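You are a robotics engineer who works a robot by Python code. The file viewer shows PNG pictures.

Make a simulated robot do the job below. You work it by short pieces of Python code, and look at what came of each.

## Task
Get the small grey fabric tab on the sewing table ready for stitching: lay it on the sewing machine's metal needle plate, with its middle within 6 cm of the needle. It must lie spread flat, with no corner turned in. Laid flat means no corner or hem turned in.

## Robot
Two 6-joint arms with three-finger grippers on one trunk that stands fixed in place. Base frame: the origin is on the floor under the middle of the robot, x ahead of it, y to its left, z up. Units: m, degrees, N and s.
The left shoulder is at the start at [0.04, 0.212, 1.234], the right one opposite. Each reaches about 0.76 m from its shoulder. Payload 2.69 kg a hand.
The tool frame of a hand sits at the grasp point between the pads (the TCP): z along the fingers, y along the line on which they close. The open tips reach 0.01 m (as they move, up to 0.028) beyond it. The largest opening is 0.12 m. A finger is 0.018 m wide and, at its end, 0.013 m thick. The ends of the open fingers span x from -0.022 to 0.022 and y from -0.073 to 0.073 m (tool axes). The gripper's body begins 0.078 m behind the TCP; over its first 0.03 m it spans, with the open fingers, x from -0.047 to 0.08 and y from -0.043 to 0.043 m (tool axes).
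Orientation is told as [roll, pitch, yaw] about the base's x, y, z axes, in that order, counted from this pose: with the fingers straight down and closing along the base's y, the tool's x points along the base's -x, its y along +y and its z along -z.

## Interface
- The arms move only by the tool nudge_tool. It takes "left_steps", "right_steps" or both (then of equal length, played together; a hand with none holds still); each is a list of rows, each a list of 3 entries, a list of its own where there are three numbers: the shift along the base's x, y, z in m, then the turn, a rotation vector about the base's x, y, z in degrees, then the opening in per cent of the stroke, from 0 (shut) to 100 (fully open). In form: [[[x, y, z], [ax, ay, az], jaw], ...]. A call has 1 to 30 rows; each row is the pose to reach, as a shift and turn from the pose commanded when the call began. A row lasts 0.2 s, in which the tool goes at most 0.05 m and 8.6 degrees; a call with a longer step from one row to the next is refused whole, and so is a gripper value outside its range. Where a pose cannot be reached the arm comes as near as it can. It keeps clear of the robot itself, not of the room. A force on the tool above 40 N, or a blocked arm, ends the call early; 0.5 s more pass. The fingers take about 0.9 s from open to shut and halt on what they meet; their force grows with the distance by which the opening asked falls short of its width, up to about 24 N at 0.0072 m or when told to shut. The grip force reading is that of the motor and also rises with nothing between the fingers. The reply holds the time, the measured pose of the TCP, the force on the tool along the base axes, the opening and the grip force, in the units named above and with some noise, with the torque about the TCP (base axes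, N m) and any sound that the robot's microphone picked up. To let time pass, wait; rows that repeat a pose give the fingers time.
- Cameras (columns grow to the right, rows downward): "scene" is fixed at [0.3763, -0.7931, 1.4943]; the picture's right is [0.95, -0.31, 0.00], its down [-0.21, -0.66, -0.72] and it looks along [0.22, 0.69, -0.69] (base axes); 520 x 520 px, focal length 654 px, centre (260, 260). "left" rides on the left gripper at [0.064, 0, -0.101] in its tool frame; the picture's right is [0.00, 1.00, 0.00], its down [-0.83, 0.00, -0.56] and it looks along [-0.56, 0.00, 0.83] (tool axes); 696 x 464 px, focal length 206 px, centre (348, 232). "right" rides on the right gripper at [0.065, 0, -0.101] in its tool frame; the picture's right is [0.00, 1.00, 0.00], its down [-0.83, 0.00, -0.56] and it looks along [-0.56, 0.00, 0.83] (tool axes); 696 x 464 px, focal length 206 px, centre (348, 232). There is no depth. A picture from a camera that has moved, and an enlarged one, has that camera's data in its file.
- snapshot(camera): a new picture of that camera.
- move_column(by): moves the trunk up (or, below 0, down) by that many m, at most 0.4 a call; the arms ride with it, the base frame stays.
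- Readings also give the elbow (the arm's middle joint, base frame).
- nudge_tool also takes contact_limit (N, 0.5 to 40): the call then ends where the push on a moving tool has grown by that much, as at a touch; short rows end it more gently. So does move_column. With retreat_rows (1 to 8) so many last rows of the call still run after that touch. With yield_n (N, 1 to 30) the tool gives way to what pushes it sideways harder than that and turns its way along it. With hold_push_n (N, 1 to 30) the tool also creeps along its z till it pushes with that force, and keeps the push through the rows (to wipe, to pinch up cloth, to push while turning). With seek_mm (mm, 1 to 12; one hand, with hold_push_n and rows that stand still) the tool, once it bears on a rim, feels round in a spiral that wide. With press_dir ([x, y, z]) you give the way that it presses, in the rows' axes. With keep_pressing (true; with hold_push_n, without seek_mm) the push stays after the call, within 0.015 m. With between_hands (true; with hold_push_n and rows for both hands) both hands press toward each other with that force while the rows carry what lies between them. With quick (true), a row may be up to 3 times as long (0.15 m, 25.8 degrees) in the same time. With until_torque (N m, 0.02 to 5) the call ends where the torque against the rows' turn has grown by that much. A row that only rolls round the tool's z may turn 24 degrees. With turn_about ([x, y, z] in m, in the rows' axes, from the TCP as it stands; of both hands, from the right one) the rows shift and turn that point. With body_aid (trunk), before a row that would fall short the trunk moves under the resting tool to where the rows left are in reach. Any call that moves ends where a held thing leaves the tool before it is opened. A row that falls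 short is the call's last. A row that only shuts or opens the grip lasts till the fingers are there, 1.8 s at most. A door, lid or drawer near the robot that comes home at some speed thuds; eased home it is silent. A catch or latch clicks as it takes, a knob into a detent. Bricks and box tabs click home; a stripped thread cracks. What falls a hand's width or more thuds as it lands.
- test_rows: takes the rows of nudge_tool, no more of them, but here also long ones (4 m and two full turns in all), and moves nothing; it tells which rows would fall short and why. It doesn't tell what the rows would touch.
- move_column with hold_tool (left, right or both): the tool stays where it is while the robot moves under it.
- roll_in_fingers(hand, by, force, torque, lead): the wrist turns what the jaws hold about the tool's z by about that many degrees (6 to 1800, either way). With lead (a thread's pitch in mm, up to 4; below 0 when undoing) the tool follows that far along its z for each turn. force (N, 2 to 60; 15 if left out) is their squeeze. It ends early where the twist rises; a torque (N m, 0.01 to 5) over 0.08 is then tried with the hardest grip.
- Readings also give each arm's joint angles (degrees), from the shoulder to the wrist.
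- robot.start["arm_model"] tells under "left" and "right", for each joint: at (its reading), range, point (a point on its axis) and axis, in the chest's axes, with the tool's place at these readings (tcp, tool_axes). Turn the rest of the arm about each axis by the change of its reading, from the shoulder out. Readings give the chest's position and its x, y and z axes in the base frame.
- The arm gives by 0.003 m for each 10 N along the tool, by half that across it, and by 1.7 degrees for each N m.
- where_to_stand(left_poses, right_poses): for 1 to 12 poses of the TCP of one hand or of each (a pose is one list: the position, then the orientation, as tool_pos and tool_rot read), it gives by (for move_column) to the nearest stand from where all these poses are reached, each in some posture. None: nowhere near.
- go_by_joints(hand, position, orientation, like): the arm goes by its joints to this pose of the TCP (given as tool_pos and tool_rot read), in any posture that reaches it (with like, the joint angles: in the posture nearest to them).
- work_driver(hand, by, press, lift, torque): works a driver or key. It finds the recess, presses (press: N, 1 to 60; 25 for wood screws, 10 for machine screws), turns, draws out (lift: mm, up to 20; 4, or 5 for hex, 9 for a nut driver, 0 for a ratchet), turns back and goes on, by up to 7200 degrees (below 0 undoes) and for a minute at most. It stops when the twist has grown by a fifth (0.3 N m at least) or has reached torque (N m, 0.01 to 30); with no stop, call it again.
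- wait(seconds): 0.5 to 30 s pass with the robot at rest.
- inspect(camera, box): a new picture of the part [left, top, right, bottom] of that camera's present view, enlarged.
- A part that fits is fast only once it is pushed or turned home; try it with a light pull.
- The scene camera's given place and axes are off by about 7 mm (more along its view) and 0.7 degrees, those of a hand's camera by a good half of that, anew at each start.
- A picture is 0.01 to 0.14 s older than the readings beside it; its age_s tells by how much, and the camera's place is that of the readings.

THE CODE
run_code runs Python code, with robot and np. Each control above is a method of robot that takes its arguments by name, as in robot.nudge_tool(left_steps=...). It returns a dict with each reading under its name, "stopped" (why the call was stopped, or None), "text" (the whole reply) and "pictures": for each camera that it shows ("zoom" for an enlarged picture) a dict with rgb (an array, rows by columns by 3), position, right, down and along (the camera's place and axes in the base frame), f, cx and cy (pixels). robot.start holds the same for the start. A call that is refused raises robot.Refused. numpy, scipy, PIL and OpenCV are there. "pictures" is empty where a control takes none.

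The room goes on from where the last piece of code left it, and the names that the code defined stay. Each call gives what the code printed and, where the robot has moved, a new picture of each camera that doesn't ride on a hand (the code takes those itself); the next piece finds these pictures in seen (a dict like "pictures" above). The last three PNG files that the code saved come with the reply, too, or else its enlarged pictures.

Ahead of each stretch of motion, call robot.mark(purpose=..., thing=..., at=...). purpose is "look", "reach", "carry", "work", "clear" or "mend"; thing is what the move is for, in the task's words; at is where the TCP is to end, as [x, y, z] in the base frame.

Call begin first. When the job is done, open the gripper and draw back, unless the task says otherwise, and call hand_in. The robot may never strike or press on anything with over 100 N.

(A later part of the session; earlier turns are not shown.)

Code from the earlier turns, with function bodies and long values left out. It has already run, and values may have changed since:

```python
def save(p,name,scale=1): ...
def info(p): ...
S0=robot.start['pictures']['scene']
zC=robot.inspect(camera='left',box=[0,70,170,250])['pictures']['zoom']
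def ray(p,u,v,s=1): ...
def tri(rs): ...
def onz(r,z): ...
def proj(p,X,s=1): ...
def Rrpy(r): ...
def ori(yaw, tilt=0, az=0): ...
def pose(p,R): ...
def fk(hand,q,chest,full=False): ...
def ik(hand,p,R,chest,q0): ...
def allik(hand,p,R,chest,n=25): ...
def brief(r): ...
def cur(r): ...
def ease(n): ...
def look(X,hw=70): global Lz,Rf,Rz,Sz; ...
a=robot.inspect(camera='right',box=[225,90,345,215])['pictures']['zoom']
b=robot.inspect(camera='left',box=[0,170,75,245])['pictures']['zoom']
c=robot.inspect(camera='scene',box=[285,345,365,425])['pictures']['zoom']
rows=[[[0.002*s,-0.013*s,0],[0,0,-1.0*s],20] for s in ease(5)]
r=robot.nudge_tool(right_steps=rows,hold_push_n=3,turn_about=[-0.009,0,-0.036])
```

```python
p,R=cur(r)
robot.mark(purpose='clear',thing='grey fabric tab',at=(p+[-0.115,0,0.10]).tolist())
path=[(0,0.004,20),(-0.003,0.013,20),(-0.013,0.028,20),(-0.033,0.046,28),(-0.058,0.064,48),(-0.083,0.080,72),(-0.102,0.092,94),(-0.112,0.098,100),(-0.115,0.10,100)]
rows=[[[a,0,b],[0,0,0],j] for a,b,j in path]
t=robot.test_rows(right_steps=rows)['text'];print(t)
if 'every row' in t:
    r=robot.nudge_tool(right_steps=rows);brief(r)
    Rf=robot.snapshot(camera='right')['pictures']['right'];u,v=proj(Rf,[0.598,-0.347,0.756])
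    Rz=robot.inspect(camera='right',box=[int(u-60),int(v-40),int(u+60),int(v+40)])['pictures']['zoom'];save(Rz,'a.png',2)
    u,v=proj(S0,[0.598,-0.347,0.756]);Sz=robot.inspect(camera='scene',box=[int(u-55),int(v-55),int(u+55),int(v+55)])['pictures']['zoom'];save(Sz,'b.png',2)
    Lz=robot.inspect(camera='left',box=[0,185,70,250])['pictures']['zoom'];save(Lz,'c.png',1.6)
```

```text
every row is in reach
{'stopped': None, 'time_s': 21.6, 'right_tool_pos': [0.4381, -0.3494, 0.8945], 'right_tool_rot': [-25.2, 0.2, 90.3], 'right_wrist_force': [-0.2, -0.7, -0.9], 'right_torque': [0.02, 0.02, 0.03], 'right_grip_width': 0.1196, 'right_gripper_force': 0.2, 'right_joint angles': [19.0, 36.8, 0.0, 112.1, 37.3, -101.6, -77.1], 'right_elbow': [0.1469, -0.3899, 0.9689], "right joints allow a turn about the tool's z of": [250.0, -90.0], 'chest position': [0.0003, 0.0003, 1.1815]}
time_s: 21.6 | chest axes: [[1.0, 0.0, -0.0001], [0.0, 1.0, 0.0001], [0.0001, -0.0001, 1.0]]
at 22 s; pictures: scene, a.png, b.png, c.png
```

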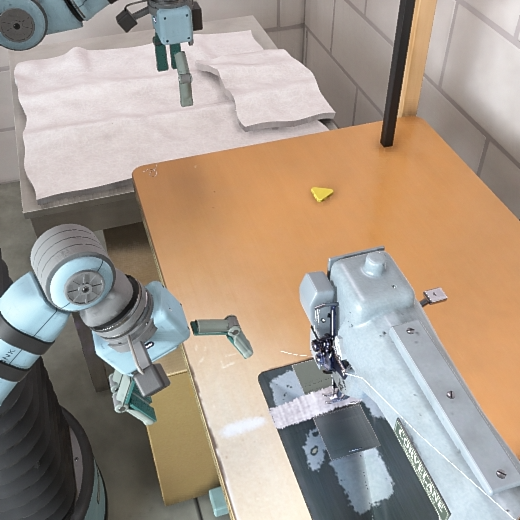

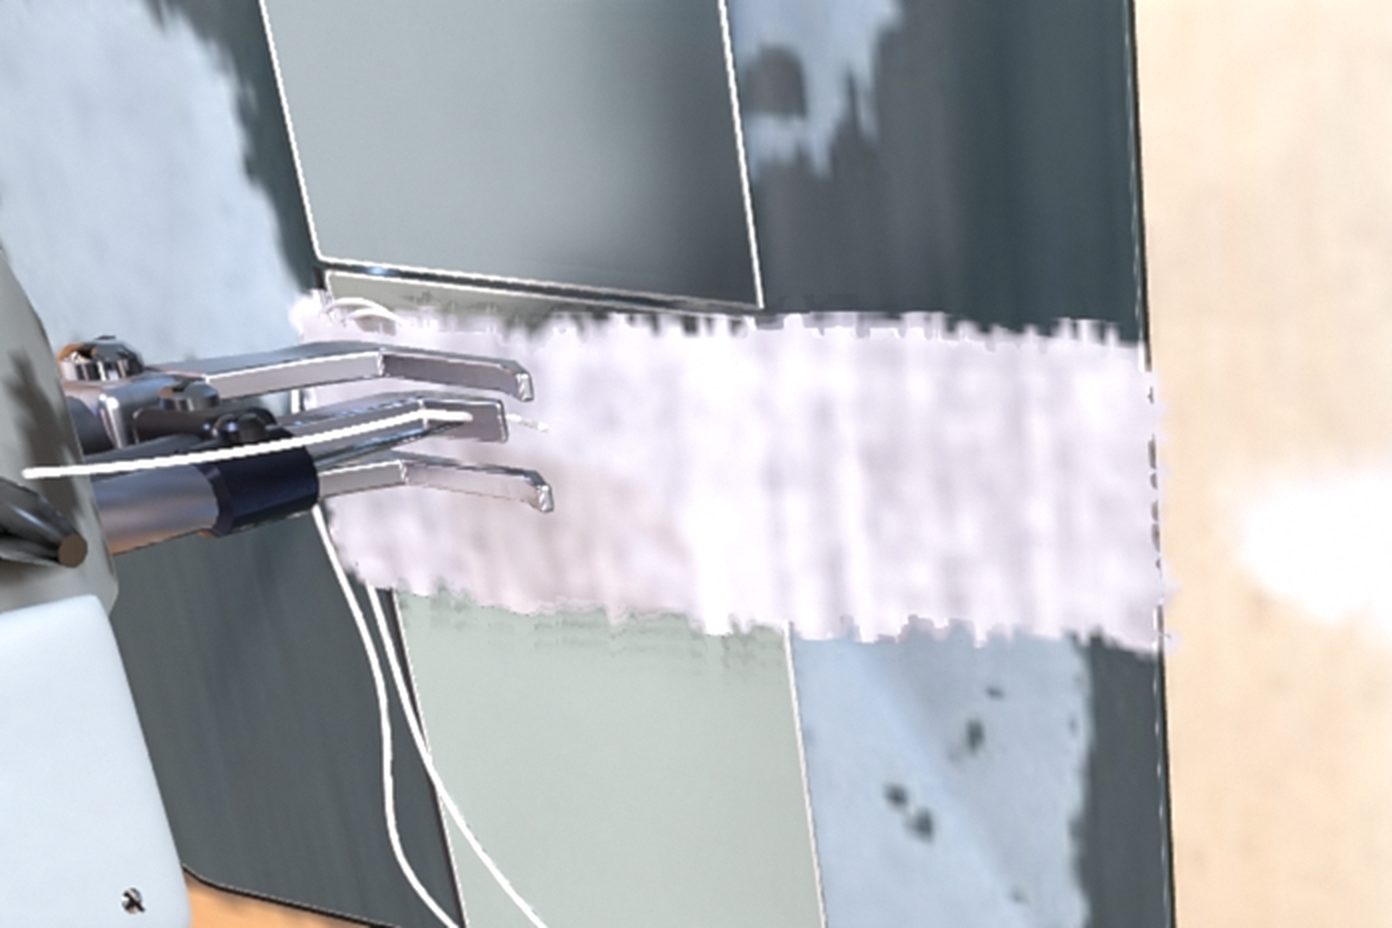

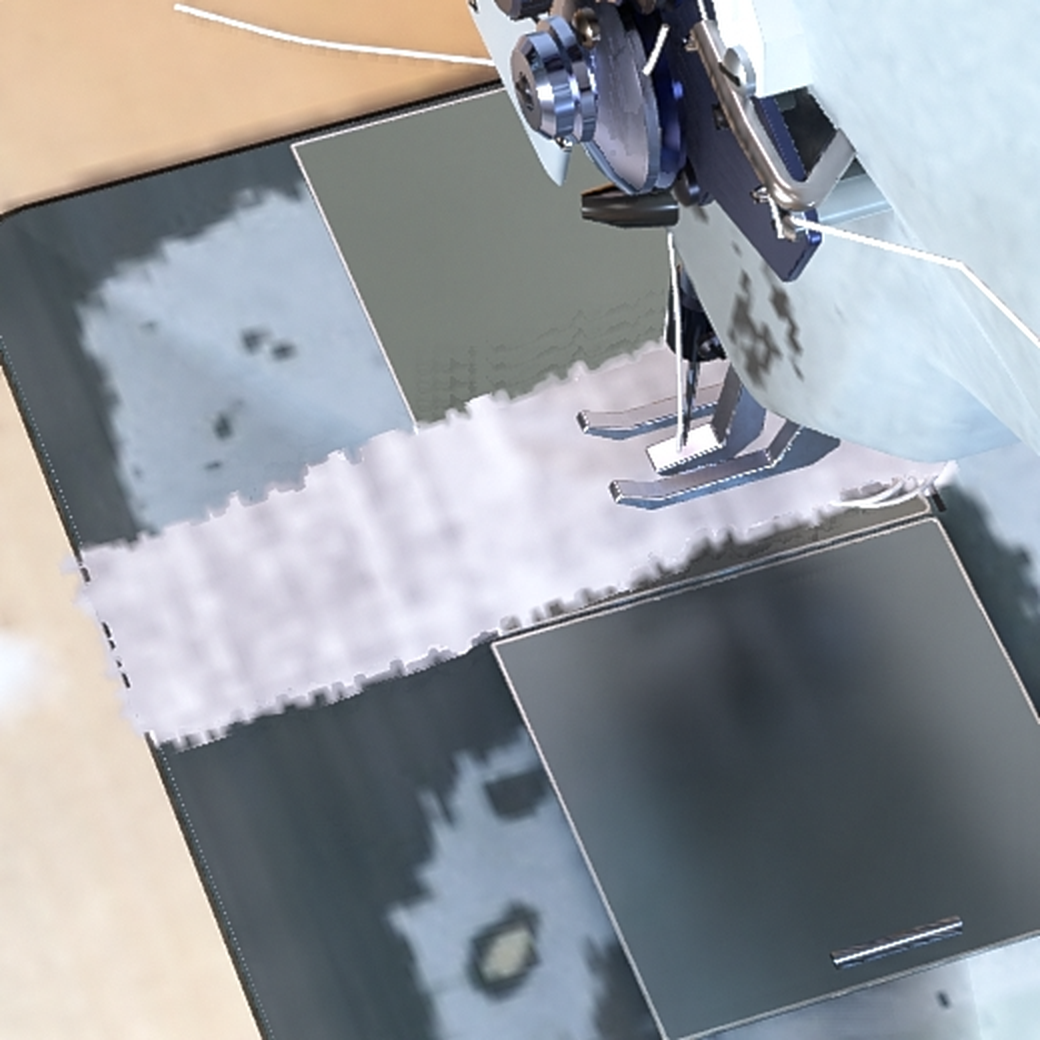

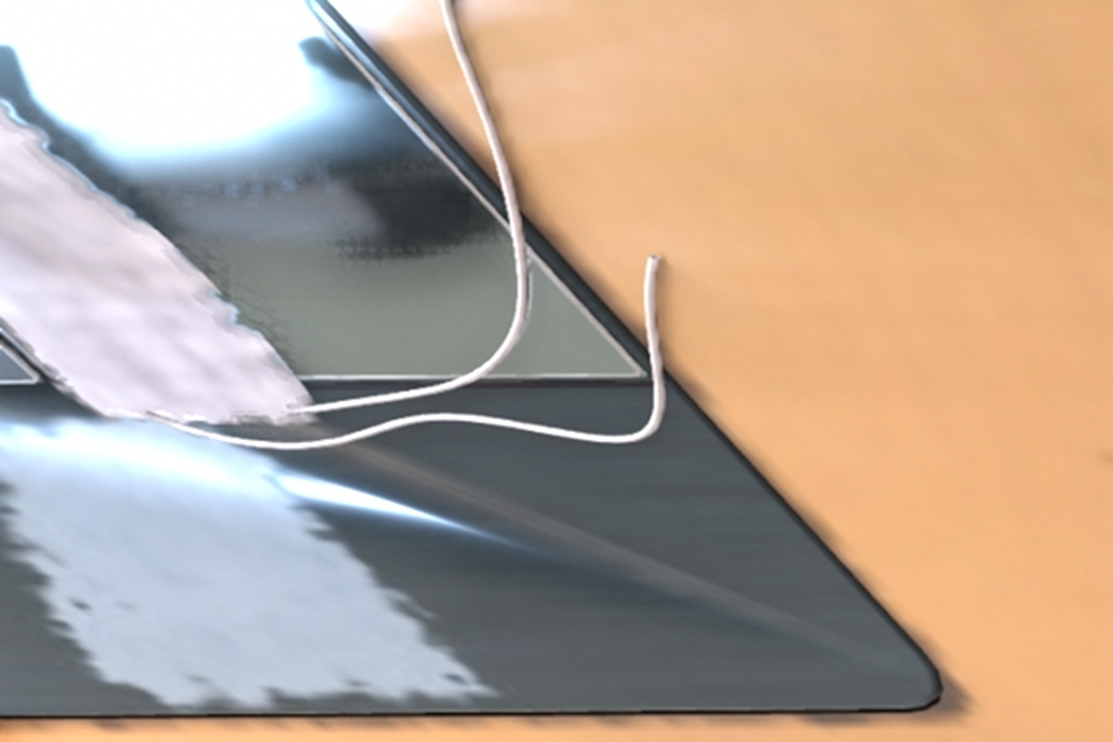

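```python
C=np.array([onz(ray(Rz,u,v,2),.756) for u,v in [(292,300),(358,580),(1178,655),(1152,342)]]);print(C)
print('sides',[round(float(np.linalg.norm(C[i]-C[(i+1)%4])),4) for i in range(4)])
N=tri([ray(Rz,470,417,2),ray(Sz,683,452,2)]);print('needle',N)
print('middle',C.mean(0),'dist xy',np.linalg.norm((C.mean(0)-N[0])[:2]))
print('far -y corner',tri([ray(Rz,292,303,2),ray(Sz,958,468,2)]),'near -y',tri([ray(Rz,1152,342,2),ray(Sz,143,736,2)]))
Lf=robot.snapshot(camera='left')['pictures']['left'];save(Lf,'a.png',1.5)
print('thread ends',onz(ray(Sz,176,7,2),.755),onz(ray(Lz,654,257,1.6),.755))
```

```text
[[ 0.6589 -0.3603  0.756 ]
 [ 0.6587 -0.3262  0.756 ]
 [ 0.5343 -0.3337  0.756 ]
 [ 0.5357 -0.3662  0.756 ]]
sides [0.0341, 0.1247, 0.0326, 0.1234]
needle (array([ 0.6184, -0.3527,  0.7714]), [0.001, 0.001])
middle [ 0.5969 -0.3466  0.756 ] dist xy 0.022331709724467318
far -y corner (array([ 0.6586, -0.3591,  0.7577]), [0.0014, 0.0014]) near -y (array([ 0.5345, -0.366 ,  0.7602]), [0.0015, 0.0015])
thread ends [ 0.582  -0.2443  0.755 ] [ 0.6384 -0.2561  0.755 ]
at 22 s; pictures: a.png
```

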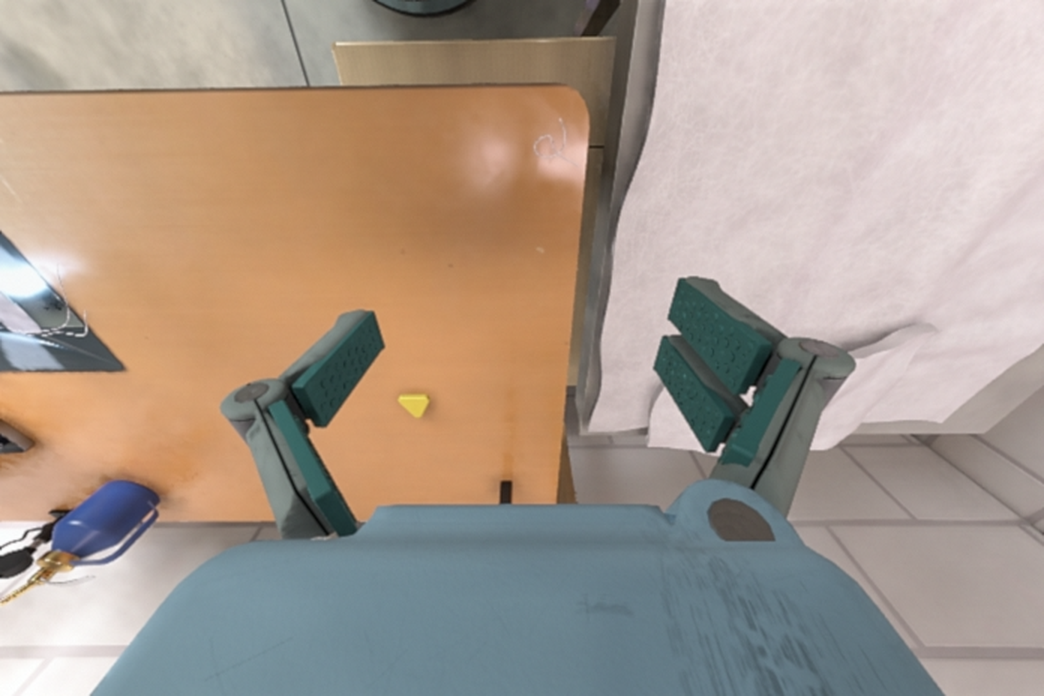

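Request:
hand_in()

```text
Handed in.
```

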